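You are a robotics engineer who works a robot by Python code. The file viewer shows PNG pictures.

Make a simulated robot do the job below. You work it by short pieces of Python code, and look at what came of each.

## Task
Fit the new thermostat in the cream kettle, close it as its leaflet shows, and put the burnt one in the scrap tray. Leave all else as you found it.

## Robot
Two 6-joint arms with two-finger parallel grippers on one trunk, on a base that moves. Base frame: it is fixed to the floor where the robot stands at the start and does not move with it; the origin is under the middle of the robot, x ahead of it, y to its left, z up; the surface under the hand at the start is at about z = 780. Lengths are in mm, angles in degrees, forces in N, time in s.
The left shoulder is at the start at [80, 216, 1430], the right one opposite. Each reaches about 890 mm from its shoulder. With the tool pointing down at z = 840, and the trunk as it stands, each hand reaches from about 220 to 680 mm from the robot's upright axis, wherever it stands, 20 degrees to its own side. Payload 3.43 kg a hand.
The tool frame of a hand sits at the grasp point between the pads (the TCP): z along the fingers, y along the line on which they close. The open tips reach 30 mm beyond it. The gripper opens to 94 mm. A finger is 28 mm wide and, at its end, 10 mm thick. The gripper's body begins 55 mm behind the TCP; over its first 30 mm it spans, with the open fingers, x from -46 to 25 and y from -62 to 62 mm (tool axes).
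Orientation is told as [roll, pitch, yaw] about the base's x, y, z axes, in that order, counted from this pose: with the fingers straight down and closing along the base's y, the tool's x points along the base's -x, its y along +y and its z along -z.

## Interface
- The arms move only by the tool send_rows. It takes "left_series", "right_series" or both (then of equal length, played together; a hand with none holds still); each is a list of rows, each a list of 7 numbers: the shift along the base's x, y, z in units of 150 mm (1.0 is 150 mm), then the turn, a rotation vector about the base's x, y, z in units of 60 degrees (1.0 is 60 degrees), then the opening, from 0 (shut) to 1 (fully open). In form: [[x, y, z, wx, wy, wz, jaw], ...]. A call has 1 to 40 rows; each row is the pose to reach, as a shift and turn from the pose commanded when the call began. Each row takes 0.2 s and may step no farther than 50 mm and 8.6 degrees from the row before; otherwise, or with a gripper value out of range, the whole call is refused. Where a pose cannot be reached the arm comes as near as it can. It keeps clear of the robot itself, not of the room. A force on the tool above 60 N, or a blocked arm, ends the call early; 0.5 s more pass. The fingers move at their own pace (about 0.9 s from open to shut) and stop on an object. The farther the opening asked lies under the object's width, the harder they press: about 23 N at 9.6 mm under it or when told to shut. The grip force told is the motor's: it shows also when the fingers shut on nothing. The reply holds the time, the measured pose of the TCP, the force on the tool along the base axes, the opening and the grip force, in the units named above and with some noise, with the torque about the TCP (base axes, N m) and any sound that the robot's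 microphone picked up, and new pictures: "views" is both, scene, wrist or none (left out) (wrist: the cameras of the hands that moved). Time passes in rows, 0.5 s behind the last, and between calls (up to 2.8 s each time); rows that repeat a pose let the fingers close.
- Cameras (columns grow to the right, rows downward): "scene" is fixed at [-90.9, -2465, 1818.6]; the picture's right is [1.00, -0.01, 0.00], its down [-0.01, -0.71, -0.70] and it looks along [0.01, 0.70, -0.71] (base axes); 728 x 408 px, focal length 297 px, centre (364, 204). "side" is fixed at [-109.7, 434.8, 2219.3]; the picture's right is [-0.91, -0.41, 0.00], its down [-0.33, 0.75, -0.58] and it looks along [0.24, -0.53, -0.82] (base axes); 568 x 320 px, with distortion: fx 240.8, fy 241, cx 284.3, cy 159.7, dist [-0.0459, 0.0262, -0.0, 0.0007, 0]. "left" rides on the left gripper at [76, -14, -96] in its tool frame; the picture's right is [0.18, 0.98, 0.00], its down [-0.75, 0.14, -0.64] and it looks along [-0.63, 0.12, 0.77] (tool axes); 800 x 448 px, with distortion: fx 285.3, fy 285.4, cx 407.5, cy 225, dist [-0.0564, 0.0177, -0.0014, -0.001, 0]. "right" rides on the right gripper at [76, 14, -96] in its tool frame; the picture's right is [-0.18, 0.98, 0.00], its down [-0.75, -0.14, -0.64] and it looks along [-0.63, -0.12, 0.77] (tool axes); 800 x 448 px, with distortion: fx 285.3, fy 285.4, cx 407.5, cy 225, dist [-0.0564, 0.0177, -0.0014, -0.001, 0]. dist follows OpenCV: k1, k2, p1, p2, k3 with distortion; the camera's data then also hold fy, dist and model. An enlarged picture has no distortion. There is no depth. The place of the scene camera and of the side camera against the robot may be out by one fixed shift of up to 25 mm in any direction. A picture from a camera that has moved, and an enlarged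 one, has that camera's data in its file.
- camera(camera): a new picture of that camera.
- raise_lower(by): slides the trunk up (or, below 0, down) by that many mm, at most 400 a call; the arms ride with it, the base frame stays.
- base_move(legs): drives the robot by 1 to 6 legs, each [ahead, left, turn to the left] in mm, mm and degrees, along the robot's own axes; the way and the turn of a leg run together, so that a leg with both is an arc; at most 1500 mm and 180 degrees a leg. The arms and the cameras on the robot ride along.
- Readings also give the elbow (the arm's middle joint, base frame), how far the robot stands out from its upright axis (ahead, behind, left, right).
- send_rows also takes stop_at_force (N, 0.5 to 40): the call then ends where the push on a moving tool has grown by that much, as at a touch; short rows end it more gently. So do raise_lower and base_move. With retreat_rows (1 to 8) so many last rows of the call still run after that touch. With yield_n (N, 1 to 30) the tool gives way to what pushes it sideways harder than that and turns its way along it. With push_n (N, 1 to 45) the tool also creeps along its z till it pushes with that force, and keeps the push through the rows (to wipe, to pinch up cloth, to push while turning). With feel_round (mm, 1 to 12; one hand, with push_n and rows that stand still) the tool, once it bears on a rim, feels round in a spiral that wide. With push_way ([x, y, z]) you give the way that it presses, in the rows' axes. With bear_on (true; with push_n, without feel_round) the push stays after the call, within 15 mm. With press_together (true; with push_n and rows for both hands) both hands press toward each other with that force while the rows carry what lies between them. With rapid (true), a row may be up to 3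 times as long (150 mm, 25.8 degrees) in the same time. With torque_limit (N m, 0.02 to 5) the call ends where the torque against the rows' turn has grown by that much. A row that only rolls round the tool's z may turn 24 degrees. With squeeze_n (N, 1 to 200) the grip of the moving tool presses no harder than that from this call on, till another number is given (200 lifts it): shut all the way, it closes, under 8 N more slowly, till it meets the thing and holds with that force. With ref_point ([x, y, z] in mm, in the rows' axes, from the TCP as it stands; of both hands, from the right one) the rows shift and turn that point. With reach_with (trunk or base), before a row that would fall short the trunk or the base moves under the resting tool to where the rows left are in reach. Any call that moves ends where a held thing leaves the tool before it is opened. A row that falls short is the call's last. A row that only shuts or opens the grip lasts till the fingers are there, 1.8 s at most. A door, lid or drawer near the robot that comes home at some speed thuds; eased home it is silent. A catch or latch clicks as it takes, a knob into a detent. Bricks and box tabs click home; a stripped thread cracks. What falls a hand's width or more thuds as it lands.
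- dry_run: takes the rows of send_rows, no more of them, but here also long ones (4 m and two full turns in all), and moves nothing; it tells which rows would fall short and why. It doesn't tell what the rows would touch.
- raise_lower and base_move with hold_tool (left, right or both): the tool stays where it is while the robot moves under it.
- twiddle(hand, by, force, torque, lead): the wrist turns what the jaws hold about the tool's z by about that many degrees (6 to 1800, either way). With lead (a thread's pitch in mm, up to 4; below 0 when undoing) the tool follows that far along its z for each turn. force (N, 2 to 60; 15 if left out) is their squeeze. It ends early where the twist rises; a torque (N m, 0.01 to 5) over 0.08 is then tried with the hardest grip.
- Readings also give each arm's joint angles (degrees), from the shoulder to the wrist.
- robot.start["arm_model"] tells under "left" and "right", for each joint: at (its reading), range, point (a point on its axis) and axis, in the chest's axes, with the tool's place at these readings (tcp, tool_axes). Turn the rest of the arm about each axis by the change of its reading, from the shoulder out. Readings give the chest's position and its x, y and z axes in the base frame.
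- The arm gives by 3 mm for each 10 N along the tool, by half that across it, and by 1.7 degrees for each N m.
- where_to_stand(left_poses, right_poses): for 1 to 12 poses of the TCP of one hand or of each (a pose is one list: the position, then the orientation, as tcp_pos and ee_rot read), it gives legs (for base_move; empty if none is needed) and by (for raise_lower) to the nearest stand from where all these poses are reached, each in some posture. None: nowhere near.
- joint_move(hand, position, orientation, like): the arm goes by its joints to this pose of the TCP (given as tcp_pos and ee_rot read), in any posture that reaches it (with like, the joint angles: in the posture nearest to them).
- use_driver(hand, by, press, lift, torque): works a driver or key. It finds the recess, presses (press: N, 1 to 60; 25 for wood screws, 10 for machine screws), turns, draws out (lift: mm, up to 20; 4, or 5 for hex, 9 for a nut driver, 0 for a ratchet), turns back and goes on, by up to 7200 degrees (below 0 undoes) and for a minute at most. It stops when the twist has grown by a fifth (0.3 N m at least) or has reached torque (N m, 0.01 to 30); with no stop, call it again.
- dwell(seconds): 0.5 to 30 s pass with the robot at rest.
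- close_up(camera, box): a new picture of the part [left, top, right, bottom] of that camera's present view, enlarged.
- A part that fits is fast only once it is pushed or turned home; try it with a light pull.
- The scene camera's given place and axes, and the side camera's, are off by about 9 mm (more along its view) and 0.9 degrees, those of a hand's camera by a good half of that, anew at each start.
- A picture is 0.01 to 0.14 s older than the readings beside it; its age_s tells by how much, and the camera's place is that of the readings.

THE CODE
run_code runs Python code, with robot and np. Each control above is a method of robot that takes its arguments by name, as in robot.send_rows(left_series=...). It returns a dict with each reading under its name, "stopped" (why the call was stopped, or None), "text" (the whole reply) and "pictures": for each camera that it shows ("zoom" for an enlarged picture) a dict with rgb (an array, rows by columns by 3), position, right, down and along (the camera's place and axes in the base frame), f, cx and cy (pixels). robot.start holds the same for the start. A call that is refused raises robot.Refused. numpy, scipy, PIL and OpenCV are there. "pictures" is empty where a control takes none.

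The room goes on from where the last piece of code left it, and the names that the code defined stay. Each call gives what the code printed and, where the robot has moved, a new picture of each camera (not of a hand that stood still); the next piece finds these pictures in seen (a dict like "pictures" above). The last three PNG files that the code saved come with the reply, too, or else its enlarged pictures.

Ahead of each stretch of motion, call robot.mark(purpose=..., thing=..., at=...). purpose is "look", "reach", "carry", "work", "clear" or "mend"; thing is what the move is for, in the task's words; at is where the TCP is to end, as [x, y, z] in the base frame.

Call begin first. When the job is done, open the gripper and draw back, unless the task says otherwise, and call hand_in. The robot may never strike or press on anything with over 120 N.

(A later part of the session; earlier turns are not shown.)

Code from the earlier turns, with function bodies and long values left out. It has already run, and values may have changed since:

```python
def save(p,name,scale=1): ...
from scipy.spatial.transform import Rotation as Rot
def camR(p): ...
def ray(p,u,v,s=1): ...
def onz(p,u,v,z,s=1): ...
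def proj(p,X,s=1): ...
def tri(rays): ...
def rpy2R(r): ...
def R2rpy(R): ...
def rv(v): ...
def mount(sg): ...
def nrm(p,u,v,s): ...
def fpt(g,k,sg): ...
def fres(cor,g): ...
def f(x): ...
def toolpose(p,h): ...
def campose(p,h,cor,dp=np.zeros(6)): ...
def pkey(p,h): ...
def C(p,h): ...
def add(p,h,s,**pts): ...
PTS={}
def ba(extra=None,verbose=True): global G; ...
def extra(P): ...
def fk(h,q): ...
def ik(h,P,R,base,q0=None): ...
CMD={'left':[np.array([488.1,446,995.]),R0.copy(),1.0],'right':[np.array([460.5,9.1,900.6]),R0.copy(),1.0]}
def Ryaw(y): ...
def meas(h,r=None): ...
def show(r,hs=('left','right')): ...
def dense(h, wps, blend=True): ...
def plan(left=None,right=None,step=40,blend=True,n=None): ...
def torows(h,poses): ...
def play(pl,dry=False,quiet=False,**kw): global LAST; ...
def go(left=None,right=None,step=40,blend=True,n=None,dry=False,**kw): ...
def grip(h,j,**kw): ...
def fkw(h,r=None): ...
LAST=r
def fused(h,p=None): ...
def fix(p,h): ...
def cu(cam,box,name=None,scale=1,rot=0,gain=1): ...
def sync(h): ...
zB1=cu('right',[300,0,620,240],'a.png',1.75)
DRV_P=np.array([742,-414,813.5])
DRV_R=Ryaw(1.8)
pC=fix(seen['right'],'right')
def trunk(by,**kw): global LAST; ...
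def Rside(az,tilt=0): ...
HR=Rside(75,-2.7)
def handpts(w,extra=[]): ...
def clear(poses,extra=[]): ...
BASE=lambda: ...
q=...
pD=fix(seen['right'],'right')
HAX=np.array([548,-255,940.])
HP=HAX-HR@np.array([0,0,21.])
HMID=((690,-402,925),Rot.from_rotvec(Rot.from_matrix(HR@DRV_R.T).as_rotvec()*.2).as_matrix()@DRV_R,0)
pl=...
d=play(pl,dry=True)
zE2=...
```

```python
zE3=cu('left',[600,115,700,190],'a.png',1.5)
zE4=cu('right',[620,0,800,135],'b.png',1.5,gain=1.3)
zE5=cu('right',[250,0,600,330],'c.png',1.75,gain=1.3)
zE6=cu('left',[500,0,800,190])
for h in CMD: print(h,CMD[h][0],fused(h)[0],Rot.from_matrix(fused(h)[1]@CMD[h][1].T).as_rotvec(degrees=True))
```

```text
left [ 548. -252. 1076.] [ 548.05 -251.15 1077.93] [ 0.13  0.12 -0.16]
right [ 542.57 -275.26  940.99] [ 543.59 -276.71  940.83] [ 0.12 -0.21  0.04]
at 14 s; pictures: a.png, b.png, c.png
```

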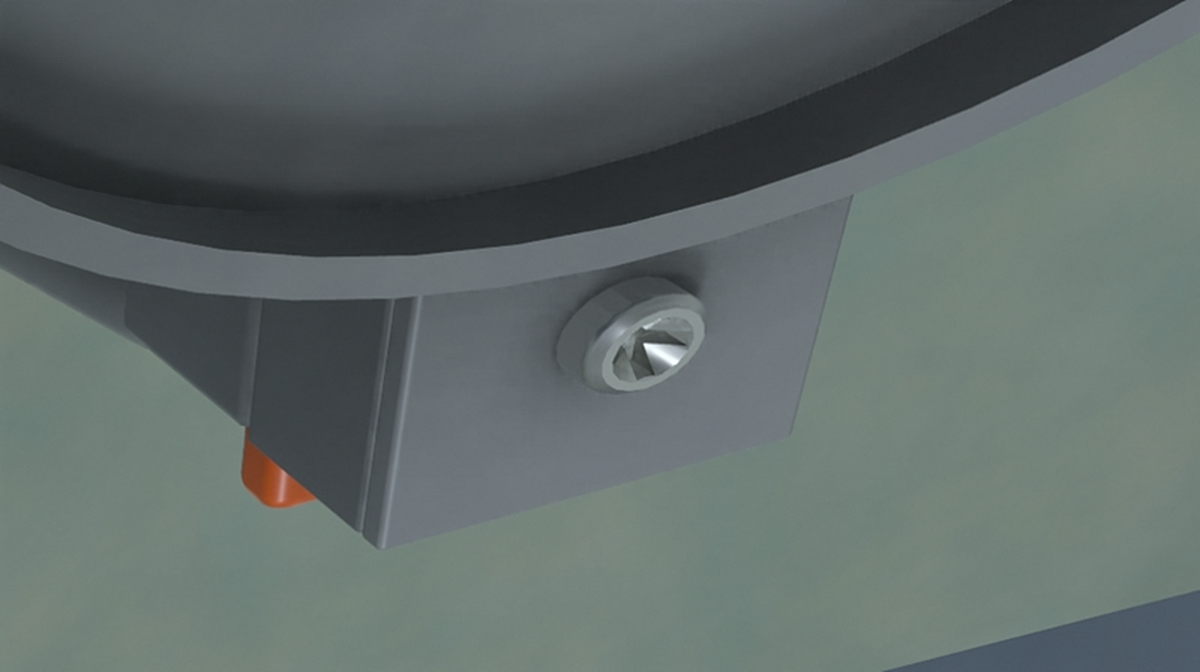

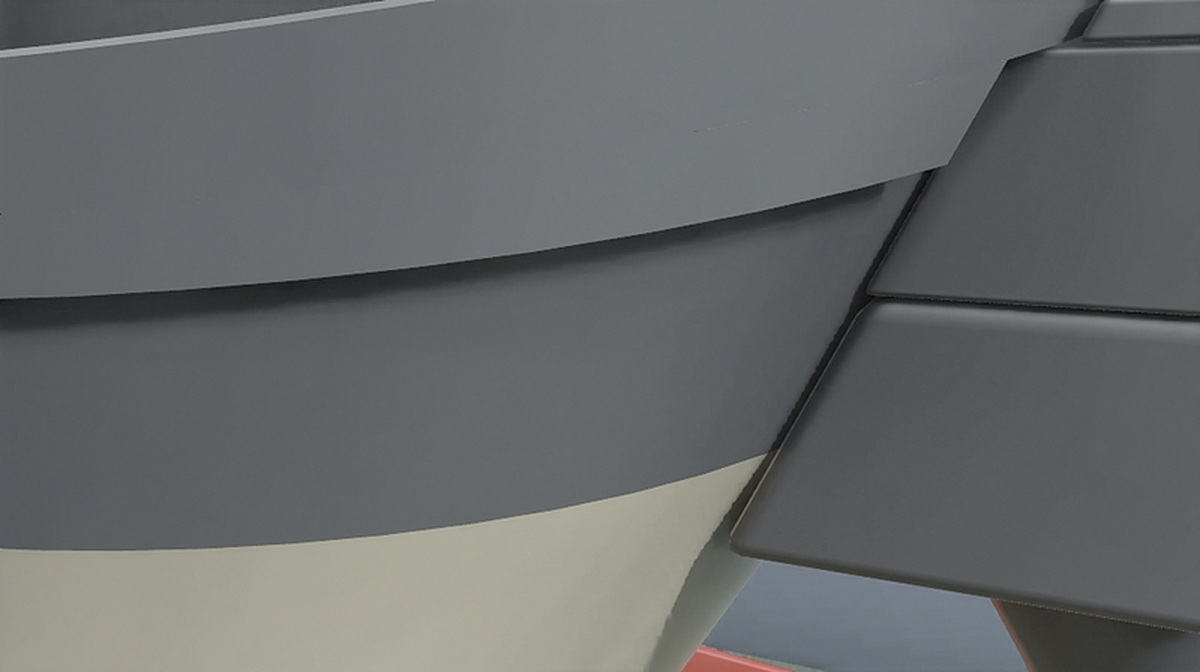

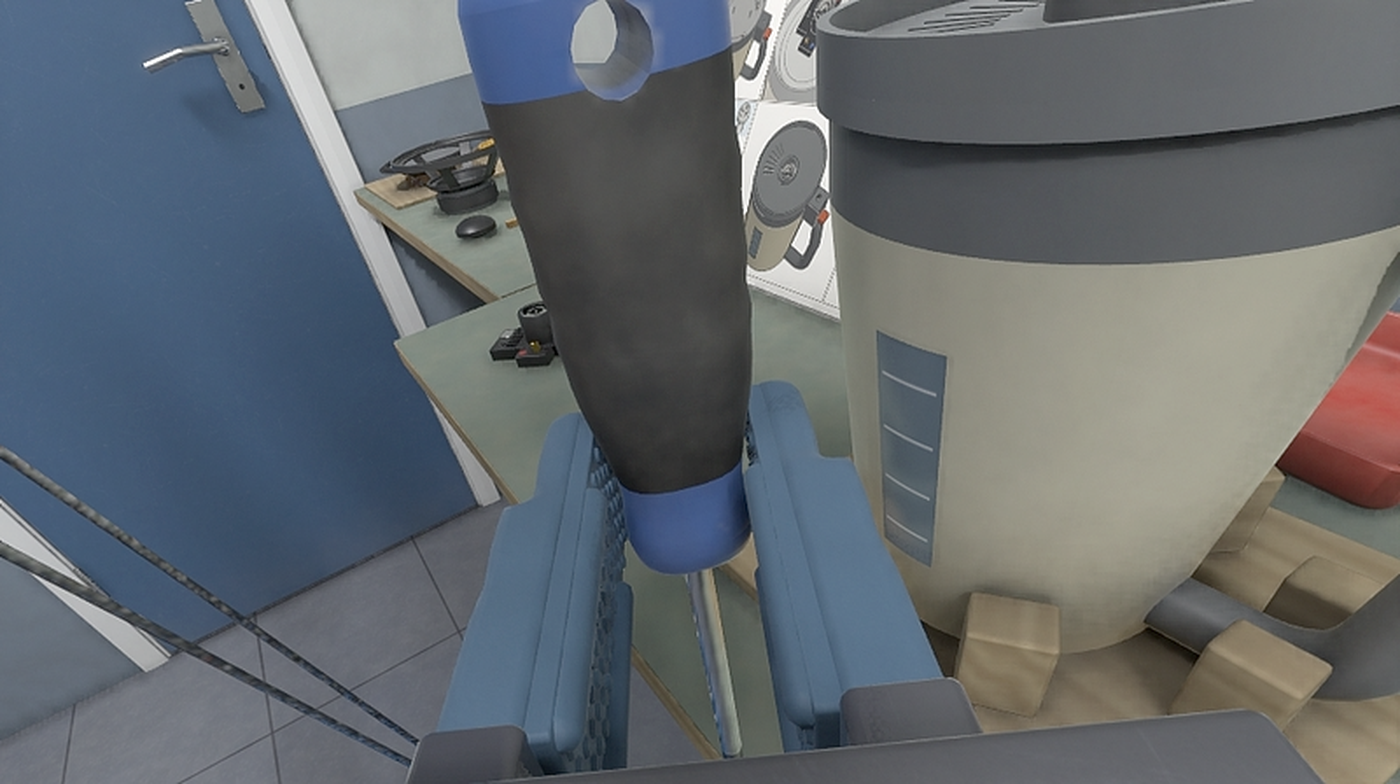

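```python
add(zE3,'left',1.5,screw=(652,349)); add(zE2,'left',1.5,b_nr=(854,236)); add(zE5,'right',1.75,n_pin=(536,311),n_red=(522,354))
sd=ba(extra)
for n in ['b_nr','b_fr','d_hole','d_tip','screw','hub','n_c1b','n_pin']: print(n,PTS[n],sd[n])
L=C(zE2,'left'); Rr=C(zE5,'right')
print('shaft end',tri([ray(L,594,92,1.5),ray(Rr,733,752,1.75)]))
# driver as it lay, carried into the present hand pose
t0,Rg=toolpose(pC,'right'); t1,R1=fused('right')
for n in('d_hole','d_tip'): l=Rg.T@(PTS[n]-t0); print(n,l,t1+R1@l)
zh=(t1+R1@Rg.T@(PTS['d_hole']-t0))[2]
a=onz(Rr,612,47,zh,1.75); b=onz(L,594,284,zh,1.5); print(a,b)
print('butt widest',[onz(L,*uv,zh+3,1.5) for uv in[(510,355),(676,360)]])
print('shaft root',tri([ray(L,594,153,1.5),ray(Rr,710,635,1.75)]))
def plane(p,a,b,s):
    o,d1=ray(p,*a,s); d2=ray(p,*b,s)[1]; n=np.cross(d1,d2); return o,n/np.linalg.norm(n)
print(plane(L,(594,92),(593,355),1.5),plane(Rr,(733,752),(607,75),1.75))
```

```text
right [-1.8  -5.64 10.51  0.01  0.17 -0.29] +- [0.49 0.13 0.77 0.04 0.1  0.05]
left [ 4.56 -0.33 -1.15  0.02 -0.23  0.03] +- [0.55 0.22 0.82 0.05 0.1  0.06]
side [ -3.49   0.97 -10.33   0.15  -0.21  -0.6 ] +- [4.31 4.47 4.3  0.17 0.18 0.08]
scene [  4.44 -12.79  15.82  -0.44  -0.11  -0.3 ] +- [7.11 4.92 6.7  0.12 0.15 0.12]
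big res [('t_nr', 'scene', [2.5, -2.1])]
b_nr [ 651.57 -326.    793.01] [0.65 0.52 0.87]
b_fr [ 820.71 -277.92  793.03] [0.75 0.56 0.88]
d_hole [ 671.88 -413.36  811.91] [0.75 0.65 0.91]
d_tip [ 861.63 -411.18  786.38] [0.95 0.58 1.15]
screw [ 728.05 -272.66  988.88] [0.87 0.62 1.03]
hub [ 701.46 -183.18  994.15] [0.95 0.9  1.11]
n_c1b [488.98 189.92 780.13] [0.55 0.49 0.87]
n_pin [536.69 188.1  811.65] [0.56 0.47 0.84]
shaft end (array([ 549.47, -253.75,  829.76]), [0.16, 0.16])
d_hole [70.74  3.95  2.31] [ 548.61 -272.44 1011.41]
d_tip [-119.08   -0.12   27.04] [ 549.45 -255.74  820.67]
[ 547.39 -273.1  1011.41] [ 550.22 -241.83 1011.41]
butt widest [array([ 533.35, -253.32, 1014.41]), array([ 564.66, -256.88, 1014.41])]
shaft root (array([ 549.15, -255.35,  890.19]), [0.02, 0.02])
(array([ 555.93, -169.61, 1175.15]), array([-1.  ,  0.08, -0.  ])) (array([ 530.32, -358.13, 1018.76]), array([ 0.98, -0.18, -0.  ]))
at 14 s; pictures: none, as the robot has not moved
```

```python
LHR=rv([0.6,-0.25,0])@Ryaw(-105); LHP=np.array([548.9,-257.8,987.5]); print(LHR[:,2])
robot.mark(purpose='reach',thing='screwdriver',at=LHP.tolist())
r=go(left=[((548.7,-258.3,1055),LHR,0.6),(LHP,LHR,0.58)],step=25,blend=12)
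print(fused('left')[0])
r=grip('left',0); show(r,['right'])
```

```text
[ 0.    0.01 -1.  ]
t 15.6 stopped None chest [169.5, -118.4, 1506.5] base [171.0, -118.2, 7.7]
left [550.1, -257.4, 987.5] [0.2, 0.8, -105.2] F [0.2, -0.3, 0.5] T [-0.01, 0.01, -0.01] w 54.8 g 0.0 q [-56.0, 22.4, 0.0, 75.5, -0.7, -98.1, -57.1]
  > left joints allow a turn about the tool's z of: [110.0, -230.0]
[ 549.38 -257.62  987.57]
t 16.7 stopped None chest [169.5, -118.2, 1506.5] base [171.0, -118.2, 7.7]
left [549.9, -257.0, 987.5] [0.0, 0.7, -105.2] F [-0.9, 0.6, 0.7] T [-0.01, -0.03, -0.01] w 33.2 g 22.6 q [-56.0, 22.4, 0.0, 75.4, -0.6, -98.2, -57.1]
  > left_mean force: [-0.63, 0.12, 0.58]
  > right_mean force: [0.82, -0.31, -1.07]
  > left joints allow a turn about the tool's z of: [110.0, -230.0]
t 16.7 stopped None chest [169.5, -118.2, 1506.5] base [171.0, -118.2, 7.7]
right [544.1, -276.4, 939.4] [3.0, 87.3, -101.8] F [2.2, -0.6, -2.0] T [0.0, 0.08, 0.03] w 27.1 g 23.5 q [43.9, -4.7, 0.0, 64.3, 76.7, -106.6, 57.0]
  > left_mean force: [-0.63, 0.12, 0.58]
  > right_mean force: [0.82, -0.31, -1.07]
  > left joints allow a turn about the tool's z of: [110.0, -230.0]
at 17 s; pictures: scene, left, side
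```

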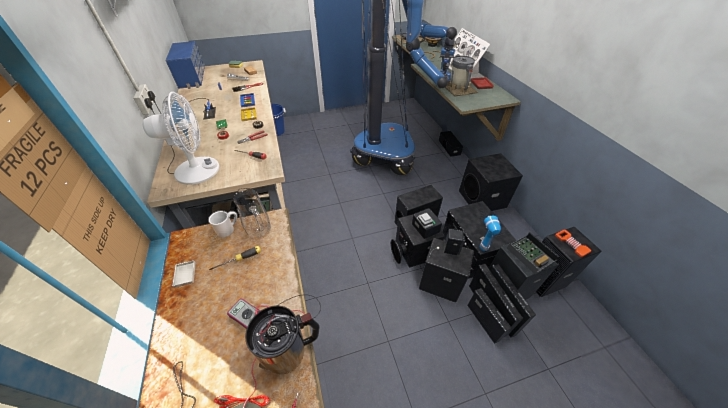

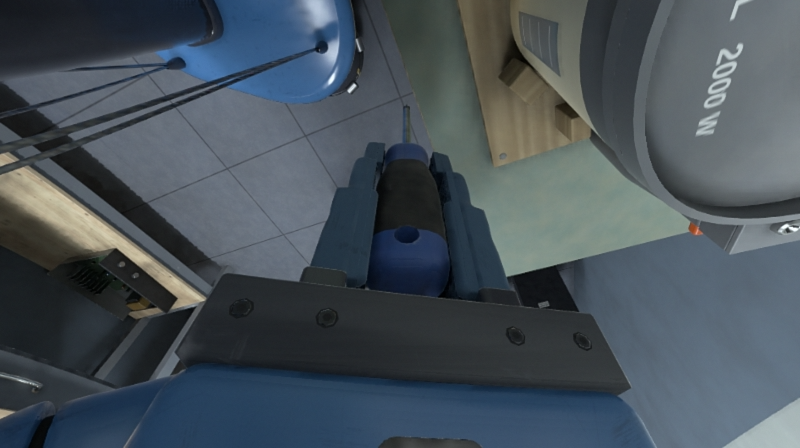

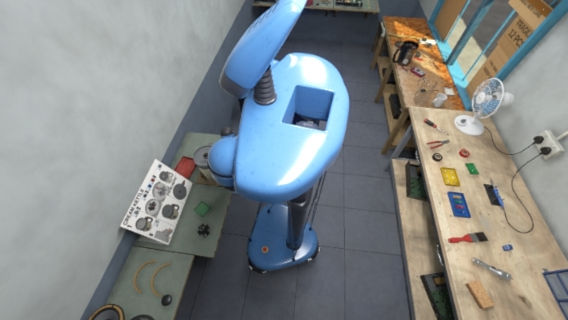

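```python
zF1=cu('left',[690,195,800,265],'a.png',1.5); pF=fix(seen['left'],'left')
HL_true=fused('left'); HR_true=fused('right')
robot.mark(purpose='clear',thing='screwdriver',at=[660,-470,1060])
P=CMD['right'][0]; zt=HR[:,2]
r=play({'right':[(P,HR,.6),(P,HR,.6),(P,HR,.6),(P-zt*10,HR,.6),(P-zt*30,HR,.6),(P-zt*45,HR,.6)]})
zF2=cu('right',[330,180,530,340],'b.png',1.5,gain=1.3); zF3=cu('left',[370,85,450,160],'c.png',1.5,gain=1.3)
RW=np.array([660,-470,1060.])
pl=plan(right=[(RW,Ryaw(0),.7)],left=[((590,-275,1090),Ryaw(-105),0),((640,-290,1174),None,0),((728,-273,1176),None,0)],step=44,blend=40)
print(clear(pl['right']),clear(pl['left'],[[0,0,168],[0,0,120],[0,0,70]]))
d=play(pl,dry=True)
```

```text
t 19.0 stopped None chest [169.4, -118.1, 1506.5] base [171.0, -118.2, 7.7]
right [531.5, -319.5, 942.8] [2.9, 87.4, -102.1] F [0.5, 0.1, 0.3] T [0.01, 0.02, 0.02] w 56.4 g 0.1 q [52.4, -2.3, 0.0, 62.4, 71.9, -113.9, 55.5]
  > right joints allow a turn about the tool's z of: [110.0, -220.0]
[ 89.11 100.4  122.99] [17.78 17.63 45.77]
19 rows; right hand would fall short: row 3, 4, 5, 6, 7, 8, 9, 10, 11, 12, 13, 14, 15, 16, 17, 18, 19 (row 3: joint 5 at its end (1 is at the shoulder); short by 14.0 mm and 8.0 degrees; no clear posture reaches the last pose from here; it does with the base 0.0 mm ahead and 100.0 to the left; it does with the tool turned by [-15.0, 0.0, 0.0] degrees about the base axes; with reach_with the robot looks for a place from which the rows are in reach)
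at 19 s; pictures: scene, right, side, a.png, b.png, c.png
```

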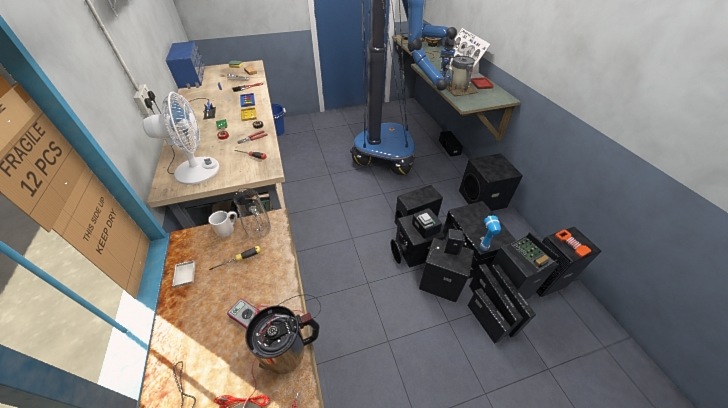

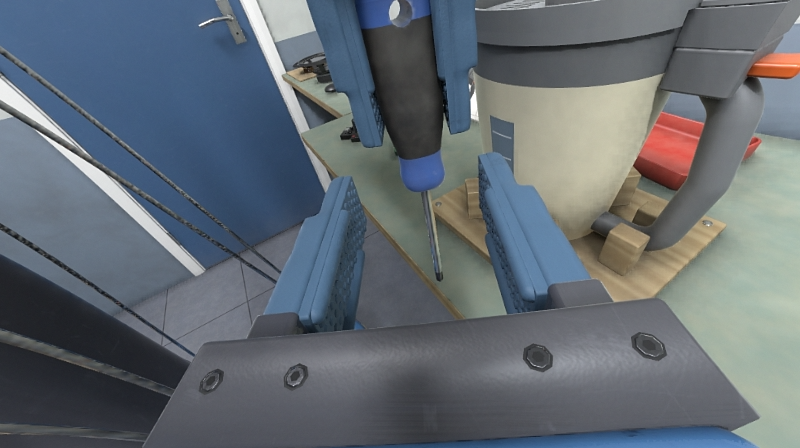

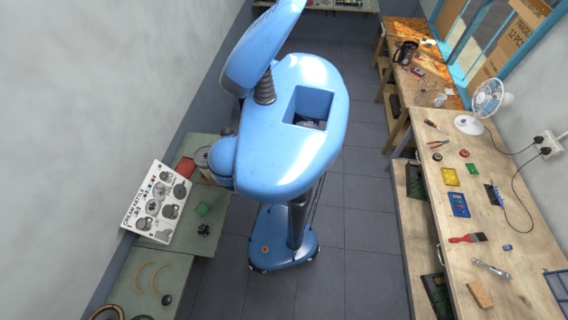

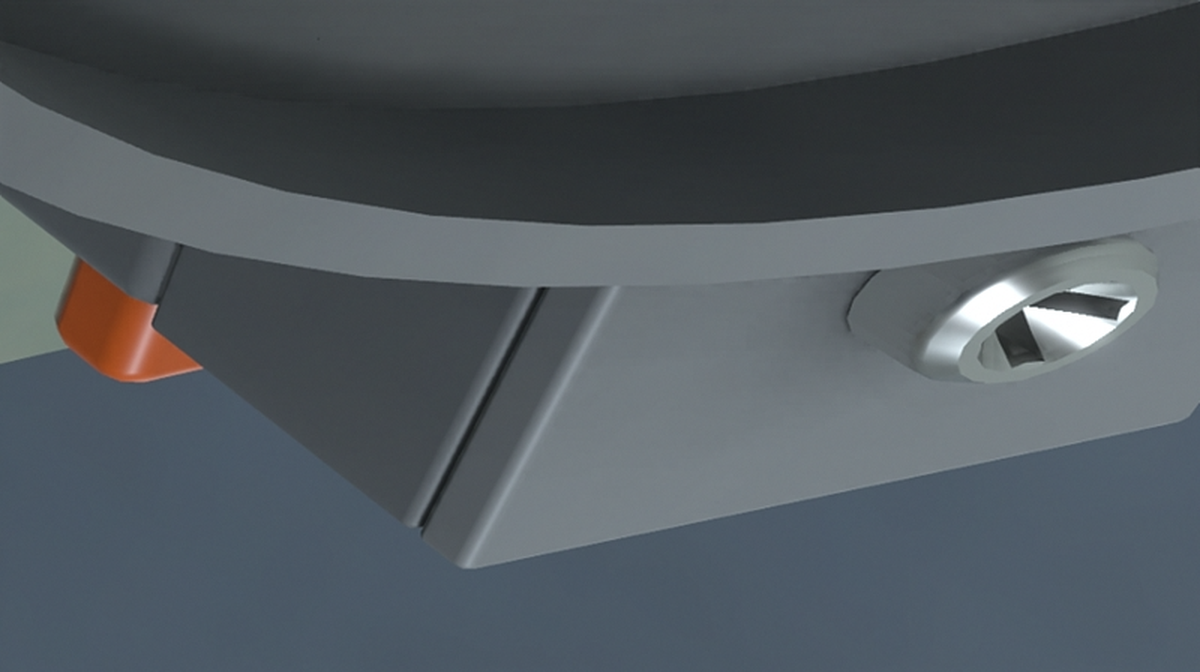

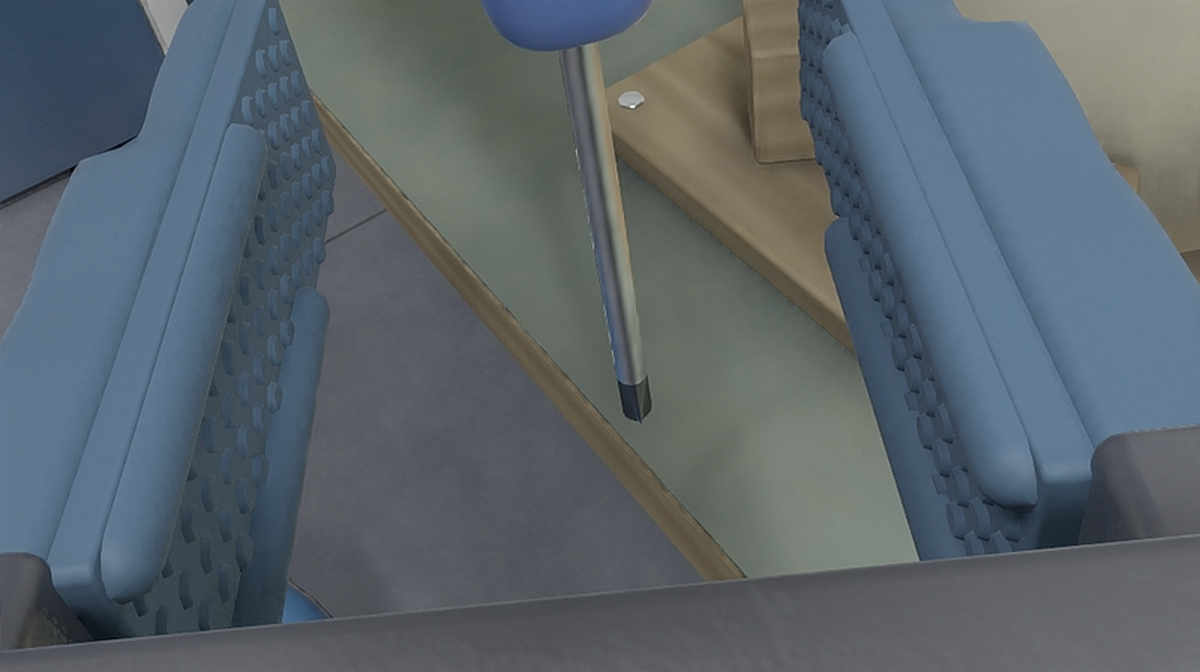

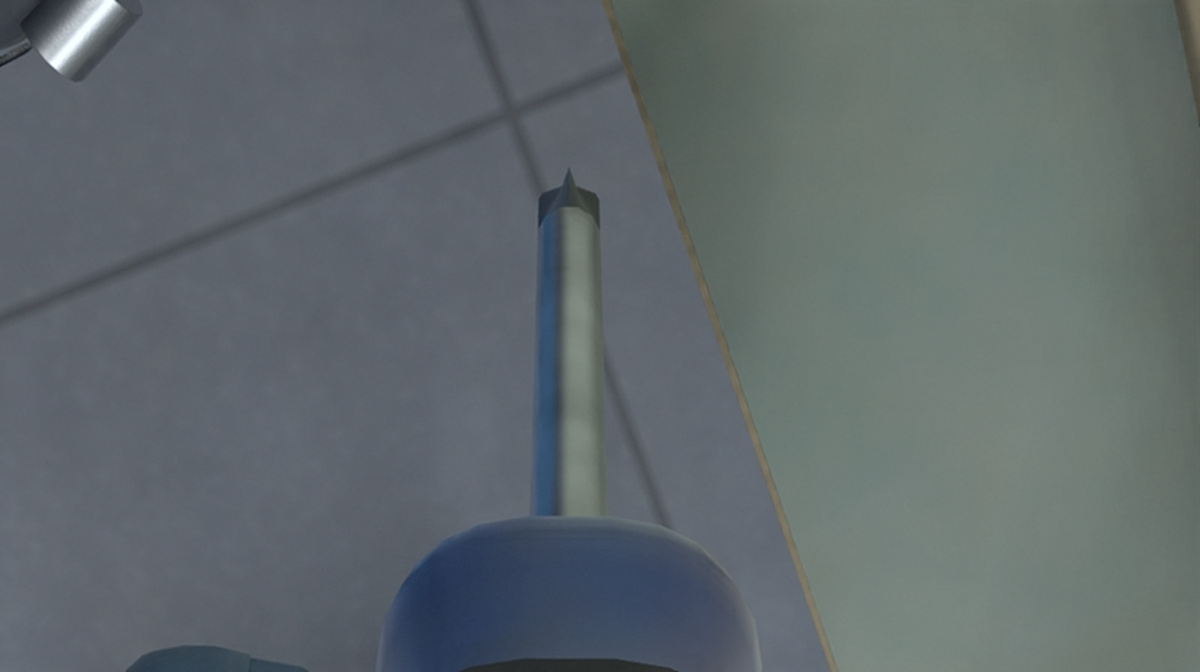

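```python
add(zF1,'left',1.5,screw=(1057,327),tab1=(470,566),tab2=(1186,420)); add(zE3,'left',1.5,tab1=(383,547),tab2=(791,435)); add(zF2,'right',1.5,b_nl=(631,99)); add(pF,'left',1,b_nr=(503,156))
sd=ba(extra)
for n in ['b_nr','screw','tab1','tab2','hub','n_c1b','n_pin']: print(n,PTS[n],sd[n])
X,e=tri([ray(C(zF3,'left'),569,228,1.5),ray(C(zF2,'right'),633,379,1.5)]); t,R=fused('left'); print(X,e,R.T@(X-t))
B=C(zB1,'right'); print('black len',onz(B,575,714,787,1.75),onz(B,579,746,786.4,1.75))
o,d=ray(C(zF3,'left'),569,228,1.5); ol=R.T@(o-t); dl=R.T@d; print('on z=155',ol+dl*(155-ol[2])/dl[2])
def slerp(A,B,a): return Rot.from_rotvec(Rot.from_matrix(B@A.T).as_rotvec()*a).as_matrix()@A
def ikpath(h,poses,every=2):
    q=LAST[h+'_joint angles']; out=[]
    for P,R,j in poses[::every]+poses[-1:]:
        q,e,el=ik(h,P,R,BASE(),q); out.append(np.r_[q,e])
    return np.array(out)
for mid,a in [((620,-360,925),.45),((640,-370,920),.5),((630,-380,915),.6)]:
    pl=plan(right=[(mid,slerp(HR,Ryaw(0),a),.65),((675,-470,1045),Ryaw(0),.7)],step=44,blend=60)
    o=ikpath('right',pl['right']); print(mid,o[:,5],o[:,7].max(),clear(pl['right']))
```

```text
right [-1.69 -5.63 10.37  0.01  0.18 -0.29] +- [0.42 0.13 0.61 0.04 0.1  0.05]
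left [ 4.68 -0.35 -1.3   0.02 -0.23  0.03] +- [0.47 0.21 0.64 0.05 0.1  0.06]
side [-3.87  0.46 -9.85  0.17 -0.22 -0.59] +- [4.26 4.42 4.26 0.16 0.18 0.08]
scene [  3.37 -13.02  16.71  -0.46  -0.11  -0.31] +- [6.76 4.84 6.4  0.11 0.15 0.12]
big res [('t_nr', 'scene', [2.5, -2.1])]
b_nr [ 651.37 -326.02  793.18] [0.51 0.46 0.62]
screw [ 727.81 -272.73  989.2 ] [0.76 0.55 0.8 ]
tab1 [ 717.41 -292.93  984.86] [0.8  0.63 0.85]
tab2 [ 747.79 -284.57  984.72] [0.9  0.61 0.84]
hub [ 701.24 -183.26  994.42] [0.86 0.88 0.95]
n_c1b [488.86 189.88 780.29] [0.48 0.48 0.72]
n_pin [536.57 188.06 811.81] [0.49 0.46 0.68]
[ 549.78 -256.17  833.59] [0.06, 0.06] [ -0.13  -0.55 154.11]
black len [ 847.61 -410.92  787.  ] [ 861.37 -411.27  786.4 ]
on z=155 [ -0.41  -0.44 155.  ]
(620, -360, 925) [-113.9 -114.  -113.5 -112.1 -111.8 -114.7 -115.  -115.  -114.7 -112.7 -112.7] 7.0 [ 63.12  63.43 107.  ]
(640, -370, 920) [-113.8 -113.8 -113.  -111.3 -109.2 -111.3 -114.4 -115.  -114.3 -112.7 -112.7] 2.0 [ 62.68  53.85 101.06]
(630, -380, 915) [-113.9 -114.4 -114.2 -113.1 -111.  -109.1 -111.5 -113.8 -113.7 -112.7 -112.7] 0.0 [73.29 68.45 94.67]
at 19 s; pictures: none, as the robot has not moved
```

```python
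TIP=np.array([-.3,-.5,167.]); RS=Ryaw(-105)
SP=PTS['screw']+[0,0,8]-RS@TIP; print(SP)
RMID=((630,-380,915),slerp(HR,Ryaw(0),.6),.65)
pl=plan(right=[RMID,((678,-470,1043),Ryaw(0),.7)],left=[((590,-278,1090),RS,0),((645,-292,1172),None,0),(SP+[-10,-2,9],None,0),(SP+[0,-.5,-1],None,0)],step=44,blend=45)
print(clear(pl['right']),clear(pl['left'],[[0,0,168],[0,0,120],[0,0,70]]))
d=play(pl,dry=True)
if 'every row is in reach' in d['text']:
    robot.mark(purpose='carry',thing='screwdriver, to the screw',at=SP.tolist())
    r=play(pl)
def cam(h): return C(fix(robot.camera(camera=h)['pictures'][h],h),h)
def look(h,X,half=38,name='a.png',scale=1.5,gain=1):
    p=cam(h); uv=proj(p,np.array(X,float)); H,W=p['rgb'].shape[:2]
    u=np.clip(uv[0],half,W-half); v=np.clip(uv[1],half,H-half); print(h,'uv',uv)
    return cu(h,[u-half,v-half,u+half,v+half],name,scale,gain=gain)
zG1=look('left',PTS['screw'],20,'a.png'); zG2=look('right',PTS['screw']+[0,0,4],30,'b.png')
for h in CMD: print(h,CMD[h][0],fused(h)[0],Rot.from_matrix(fused(h)[1]@CMD[h][1].T).as_rotvec(degrees=True))
```

```text
[ 728.37 -272.57 1164.2 ]
[73.29 67.84 94.53] [11.64  5.2  45.74]
19 rows; every row is in reach
t 23.3 stopped None chest [169.6, -118.2, 1506.5] base [170.9, -118.2, 7.7]
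left [729.3, -272.1, 1164.7] [0.2, 0.2, -105.2] F [0.1, 0.2, -0.1] T [-0.03, 0.01, 0.06] w 33.2 g 22.9 q [-44.7, 54.6, 0.0, 49.7, -0.3, -104.2, -68.4]
right [677.6, -472.2, 1042.0] [0.2, 0.2, 0.1] F [0.1, 0.2, 0.8] T [0.0, -0.01, 0.02] w 65.5 g 0.0 q [28.7, 13.3, 0.0, 98.9, 0.1, -112.4, -20.8]
  > left joints allow a turn about the tool's z of: [100.0, -240.0]
  > right joints allow a turn about the tool's z of: [190.0, -150.0]
left uv [405.7  103.77]
right uv [760.54 194.11]
left [ 728.37 -273.07 1163.2 ] [ 728.46 -272.33 1164.17] [ 0.16 -0.26 -0.11]
right [ 678. -470. 1043.] [ 677.26 -471.79 1042.79] [0.18 0.19 0.03]
at 23 s; pictures: scene, right, left, side, a.png, b.png
```

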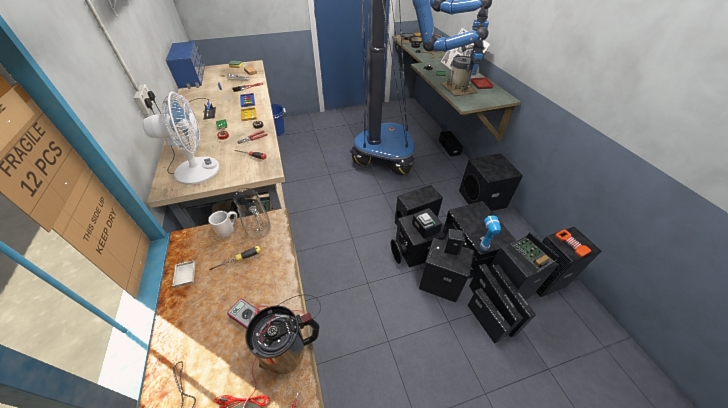

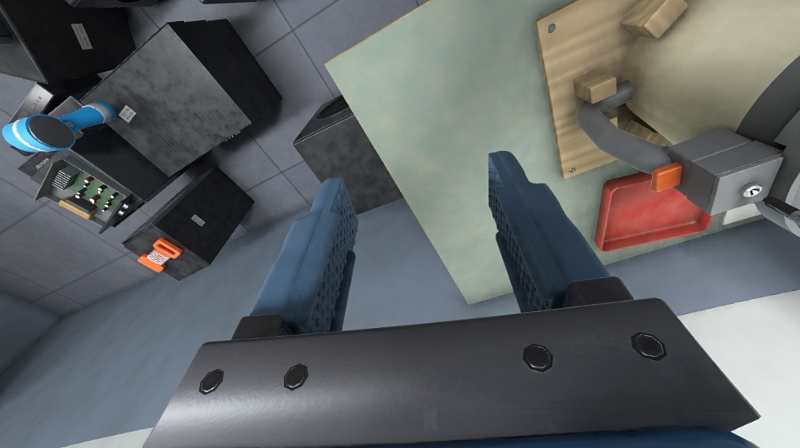

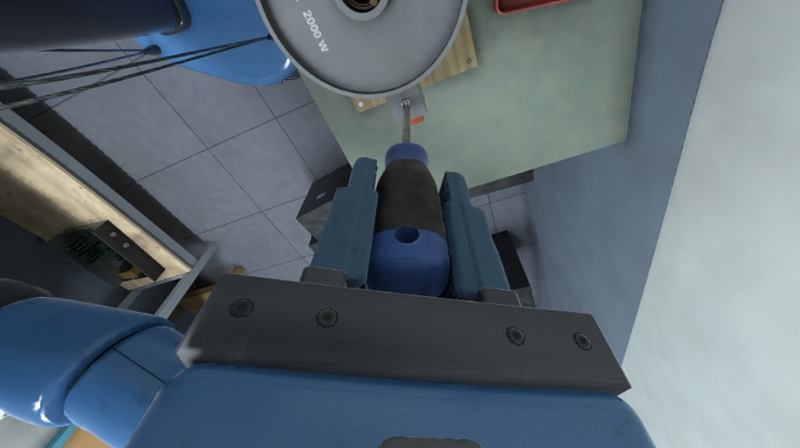

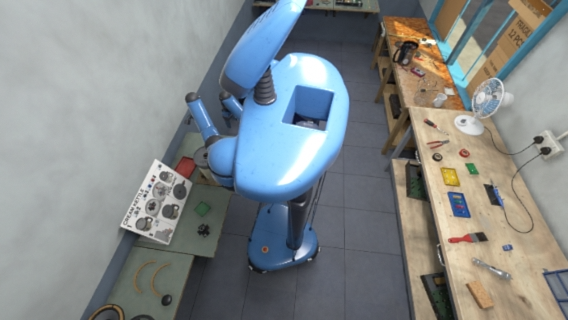

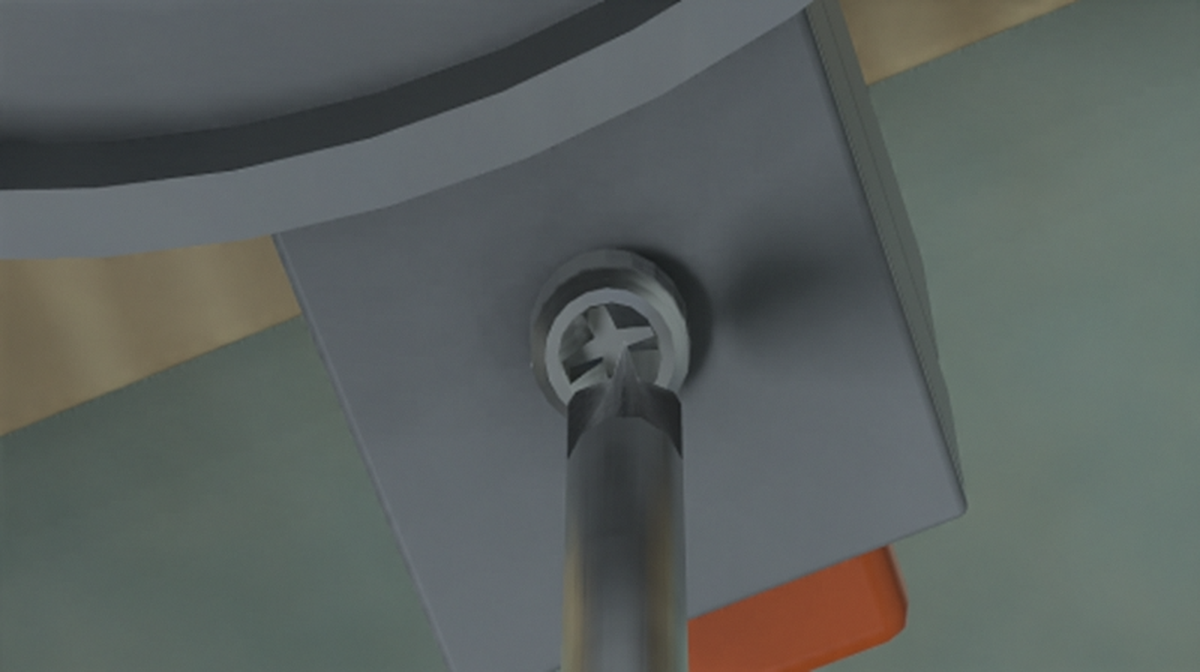

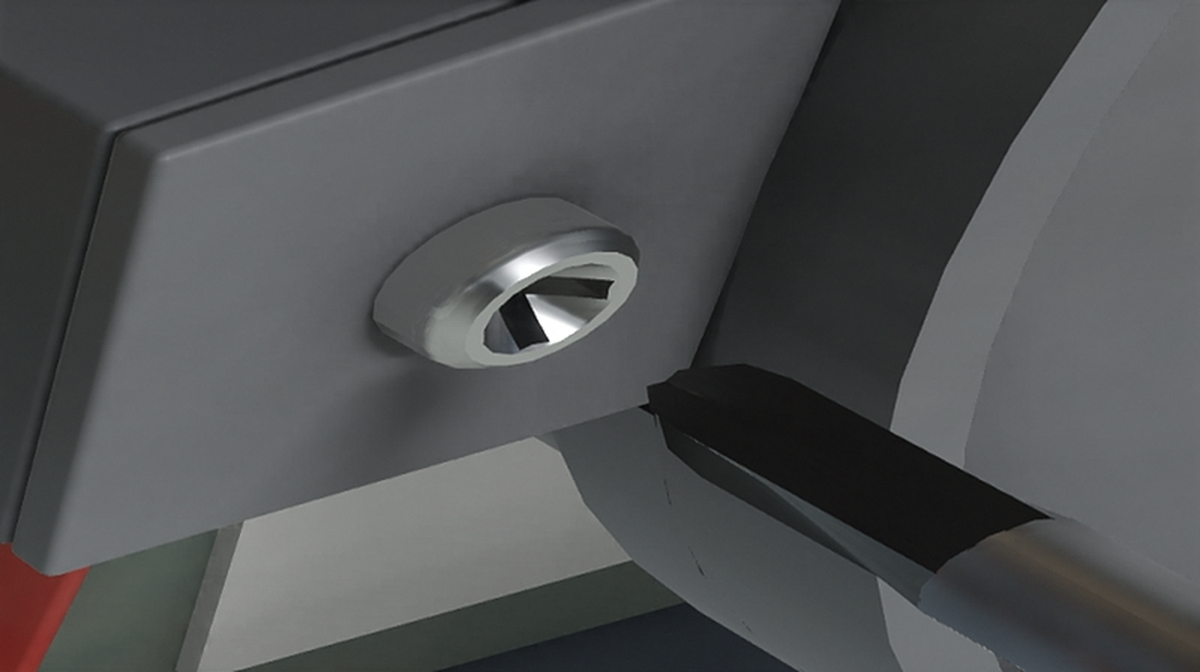

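```python
pG=fix(seen['right'],'right'); pGl=fix(seen['left'],'left')
add(zG1,'left',1.5,screw=(610,354),tab2=(967,510)); add(zG2,'right',1.5,screw=(553,309),tab1=(162,157),tab2=(52,573))
add(pG,'right',1,b_nr=(551,28),b_fr=(572,170)); add(pGl,'left',1,b_nr=(361,104),b_fr=(468,61))
sd=ba(extra)
for n in ['b_nr','screw','tab1','tab2','hub','n_c1b','n_pin']: print(n,PTS[n],sd[n])
L=C(zG1,'left'); Rr=C(zG2,'right')
Xs,e=tri([ray(L,610,354,1.5),ray(Rr,553,309,1.5)]); print('screw',Xs,e)
X,e=tri([ray(L,625,461,1.5),ray(Rr,985,562,1.5)]); print('black edge',X,e,X-Xs)
o,d=ray(Rr,648,400,1.5); print('tip',tri([(o,d),(X,np.array([0,0,1.]))]))
```

```text
right [-1.8  -5.62 10.18  0.02  0.23 -0.3 ] +- [0.38 0.12 0.58 0.03 0.08 0.05]
left [ 4.56 -0.37 -1.52  0.01 -0.17  0.03] +- [0.43 0.2  0.6  0.05 0.09 0.06]
side [-3.29  0.1  -8.91  0.18 -0.18 -0.58] +- [4.05 4.38 4.14 0.16 0.17 0.08]
scene [  3.65 -13.88  17.88  -0.47  -0.09  -0.31] +- [5.86 4.76 6.26 0.11 0.14 0.11]
big res [('t_nr', 'scene', [2.5, -2.2]), ('screw', 'right', [-0.3, -2.4])]
b_nr [ 651.51 -326.1   793.16] [0.44 0.42 0.6 ]
screw [ 727.84 -272.8   989.56] [0.38 0.37 0.61]
tab1 [ 717.58 -293.12  985.01] [0.36 0.36 0.61]
tab2 [ 747.63 -284.5   985.16] [0.4  0.37 0.61]
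hub [ 701.32 -183.28  994.56] [0.75 0.86 0.9 ]
n_c1b [488.77 189.86 780.42] [0.46 0.48 0.69]
n_pin [536.5  188.04 811.9 ] [0.47 0.45 0.65]
screw [ 727.87 -272.8   989.65] [0.06, 0.06]
black edge [ 728.9  -271.96 1010.83] [0.2, 0.2] [ 1.02  0.84 21.18]
tip (array([ 729.36, -272.26,  995.66]), [0.56, 0.56])
at 23 s; pictures: none, as the robot has not moved
```

```python
robot.mark(purpose='work',thing='cover screw (undo)',at=(SP-[0,0,8]).tolist())
r=robot.use_driver(hand='left',by=-1080,press=10,lift=4); LAST=r; show(r,['left'])
zH2=look('right',PTS['screw']+[0,0,4],30,'b.png'); zH1=look('left',PTS['screw'],20,'a.png')
```

```text
t 78.5 stopped None chest [171.2, -118.8, 1505.6] base [170.9, -118.2, 7.7]
left [729.7, -273.6, 1162.3] [-0.2, 0.0, 88.9] F [0.6, -0.1, -0.9] T [0.0, -0.01, 0.04] w 33.2 g 23.1 q [-44.7, 54.7, 0.0, 49.4, -0.2, -103.9, 125.7]
  > turned: -818.0
right uv [764.5  193.08]
left uv [409.43 104.67]
at 79 s; pictures: scene, left, side, b.png, a.png
```

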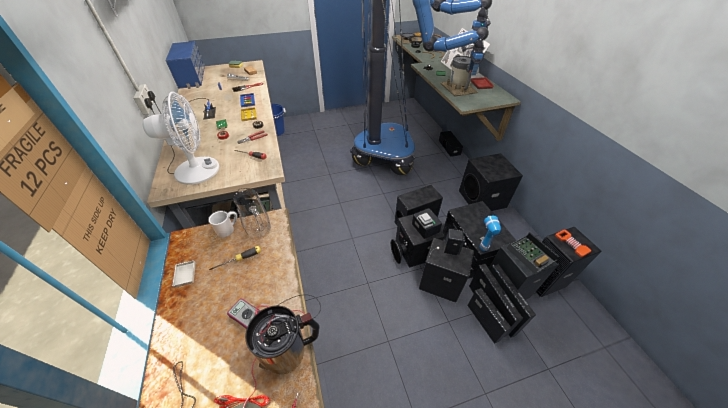

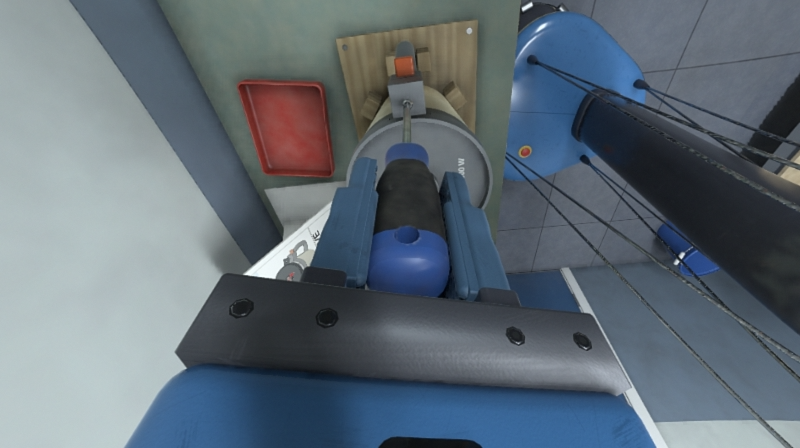

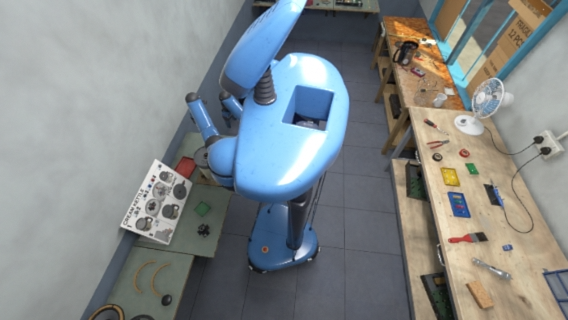

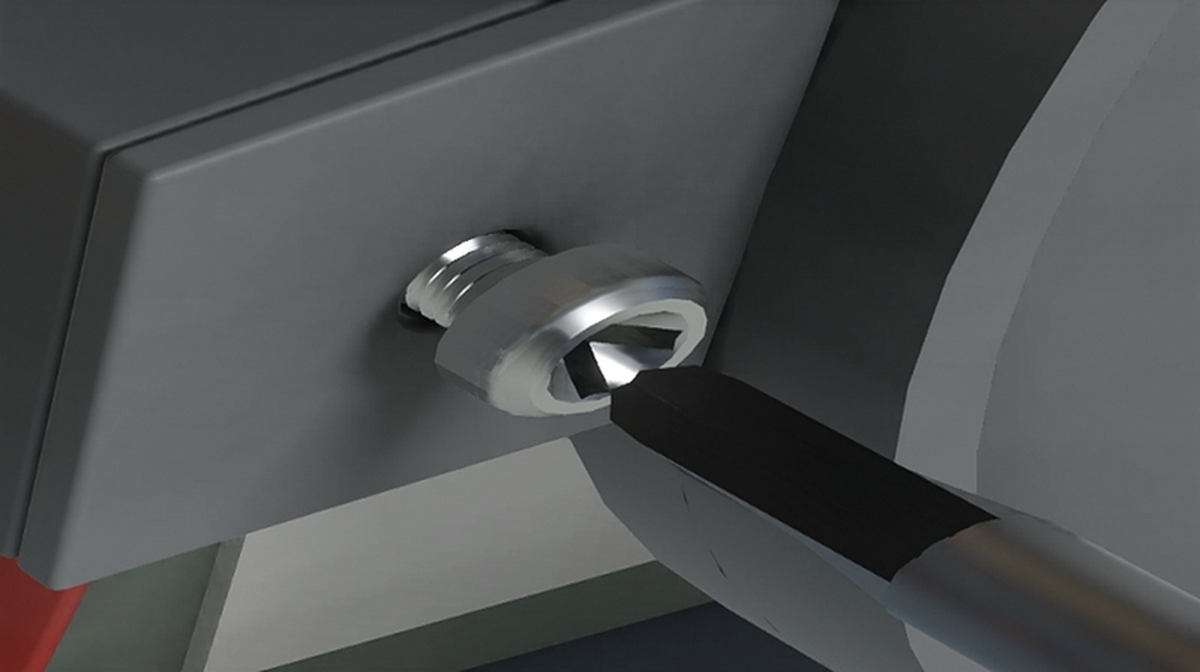

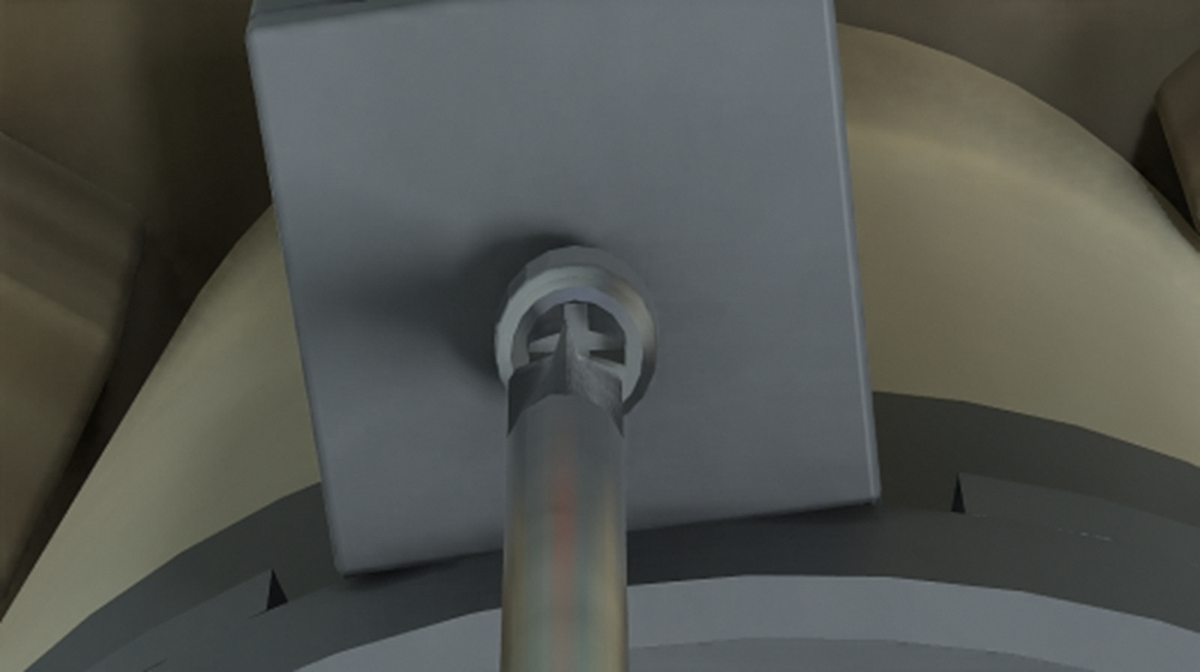

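```python
print(r['text'])
L=C(zH1,'left'); Rr=C(zH2,'right')
for nm,a,b in [('screw',(576,354),(615,358)),('tab2',(252,35),(56,586))]:
    print(nm,tri([ray(L,*a,1.5),ray(Rr,*b,1.5)]))
print('tab1',onz(Rr,153,179,985.05,1.5),'tab2',onz(Rr,56,586,985.05,1.5),'hole',onz(Rr,466,280,985.05,1.5))
hole=onz(Rr,466,280,985.05,1.5); print(tri([ray(Rr,615,358,1.5),(hole,np.array([0,0,1.]))]))
R1=C(zG2,'right'); print('before: tab1',onz(R1,162,157,985.05,1.5),'tab2',onz(R1,52,573,985.05,1.5))
print('head dia',np.linalg.norm(onz(L,495,340,991,1.5)-onz(L,658,340,991,1.5)))
for h in CMD: print(h,CMD[h][0],fused(h)[0],meas(h)[0],fkw(h)[0])
z=cu('side',[147,222,167,242],'a.png',2)
z=cu('scene',[440,40,460,60],'b.png',1.5)
z=cu('right',[735,178,775,205],'c.png',1.75,gain=1.4); zH3=z
```

```text
time: 78.5
left_tcp_pos: [729.7, -273.6, 1162.3]
left_ee_rot: [-0.2, 0.0, 88.9]
left_contact_force: [0.6, -0.1, -0.9]
left_torque: [0.0, -0.01, 0.04]
left_width: 33.2
left_grip_force: 23.1
left_joint angles: [-44.7, 54.7, 0.0, 49.4, -0.2, -103.9, 125.7]
left_elbow: [474.2, -82.3, 1326.4]
right_tcp_pos: [679.2, -471.8, 1042.3]
right_ee_rot: [0.2, 0.2, 0.0]
right_contact_force: [0.9, 0.1, 0.8]
right_torque: [0.01, -0.02, 0.0]
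right_width: 65.5
right_grip_force: 0.0
right_joint angles: [28.7, 13.3, 0.0, 98.8, 0.1, -112.4, -20.7]
right_elbow: [390.3, -364.9, 1161.2]
trunk travel left (down, up): [-837.0, 3.0]
robot x, y, heading: [170.9, -118.2, 7.7]
stands out: [586.0, 398.0, 379.0, 473.0]
chest position: [171.2, -118.8, 1505.6]
chest axes: [[0.9905, 0.1376, -0.0005], [-0.1376, 0.9905, 0.0003], [0.0005, -0.0002, 1.0]]
turned: -818.0
screw (array([ 729.66, -273.23,  992.64]), [0.07, 0.07])
tab2 (array([ 749.49, -284.39,  984.49]), [0.09, 0.09])
tab1 [ 719.31 -294.34  985.05] tab2 [ 748.98 -285.17  985.05] hole [ 729.45 -273.94  985.05]
(array([ 729.39, -273.9 ,  993.04]), [0.07, 0.07])
before: tab1 [ 717.47 -293.22  985.05] tab2 [ 747.69 -284.38  985.05]
head dia 9.035641279787772
left [ 728.37 -273.07 1163.2 ] [ 729.44 -273.67 1162.54] [ 729.7 -273.6 1162.3] [ 729.33 -274.   1162.86]
right [ 678. -470. 1043.] [ 678.6  -472.02 1041.89] [ 679.2 -471.8 1042.3] [ 678.54 -472.51 1041.54]
at 79 s; pictures: a.png, b.png, c.png
```

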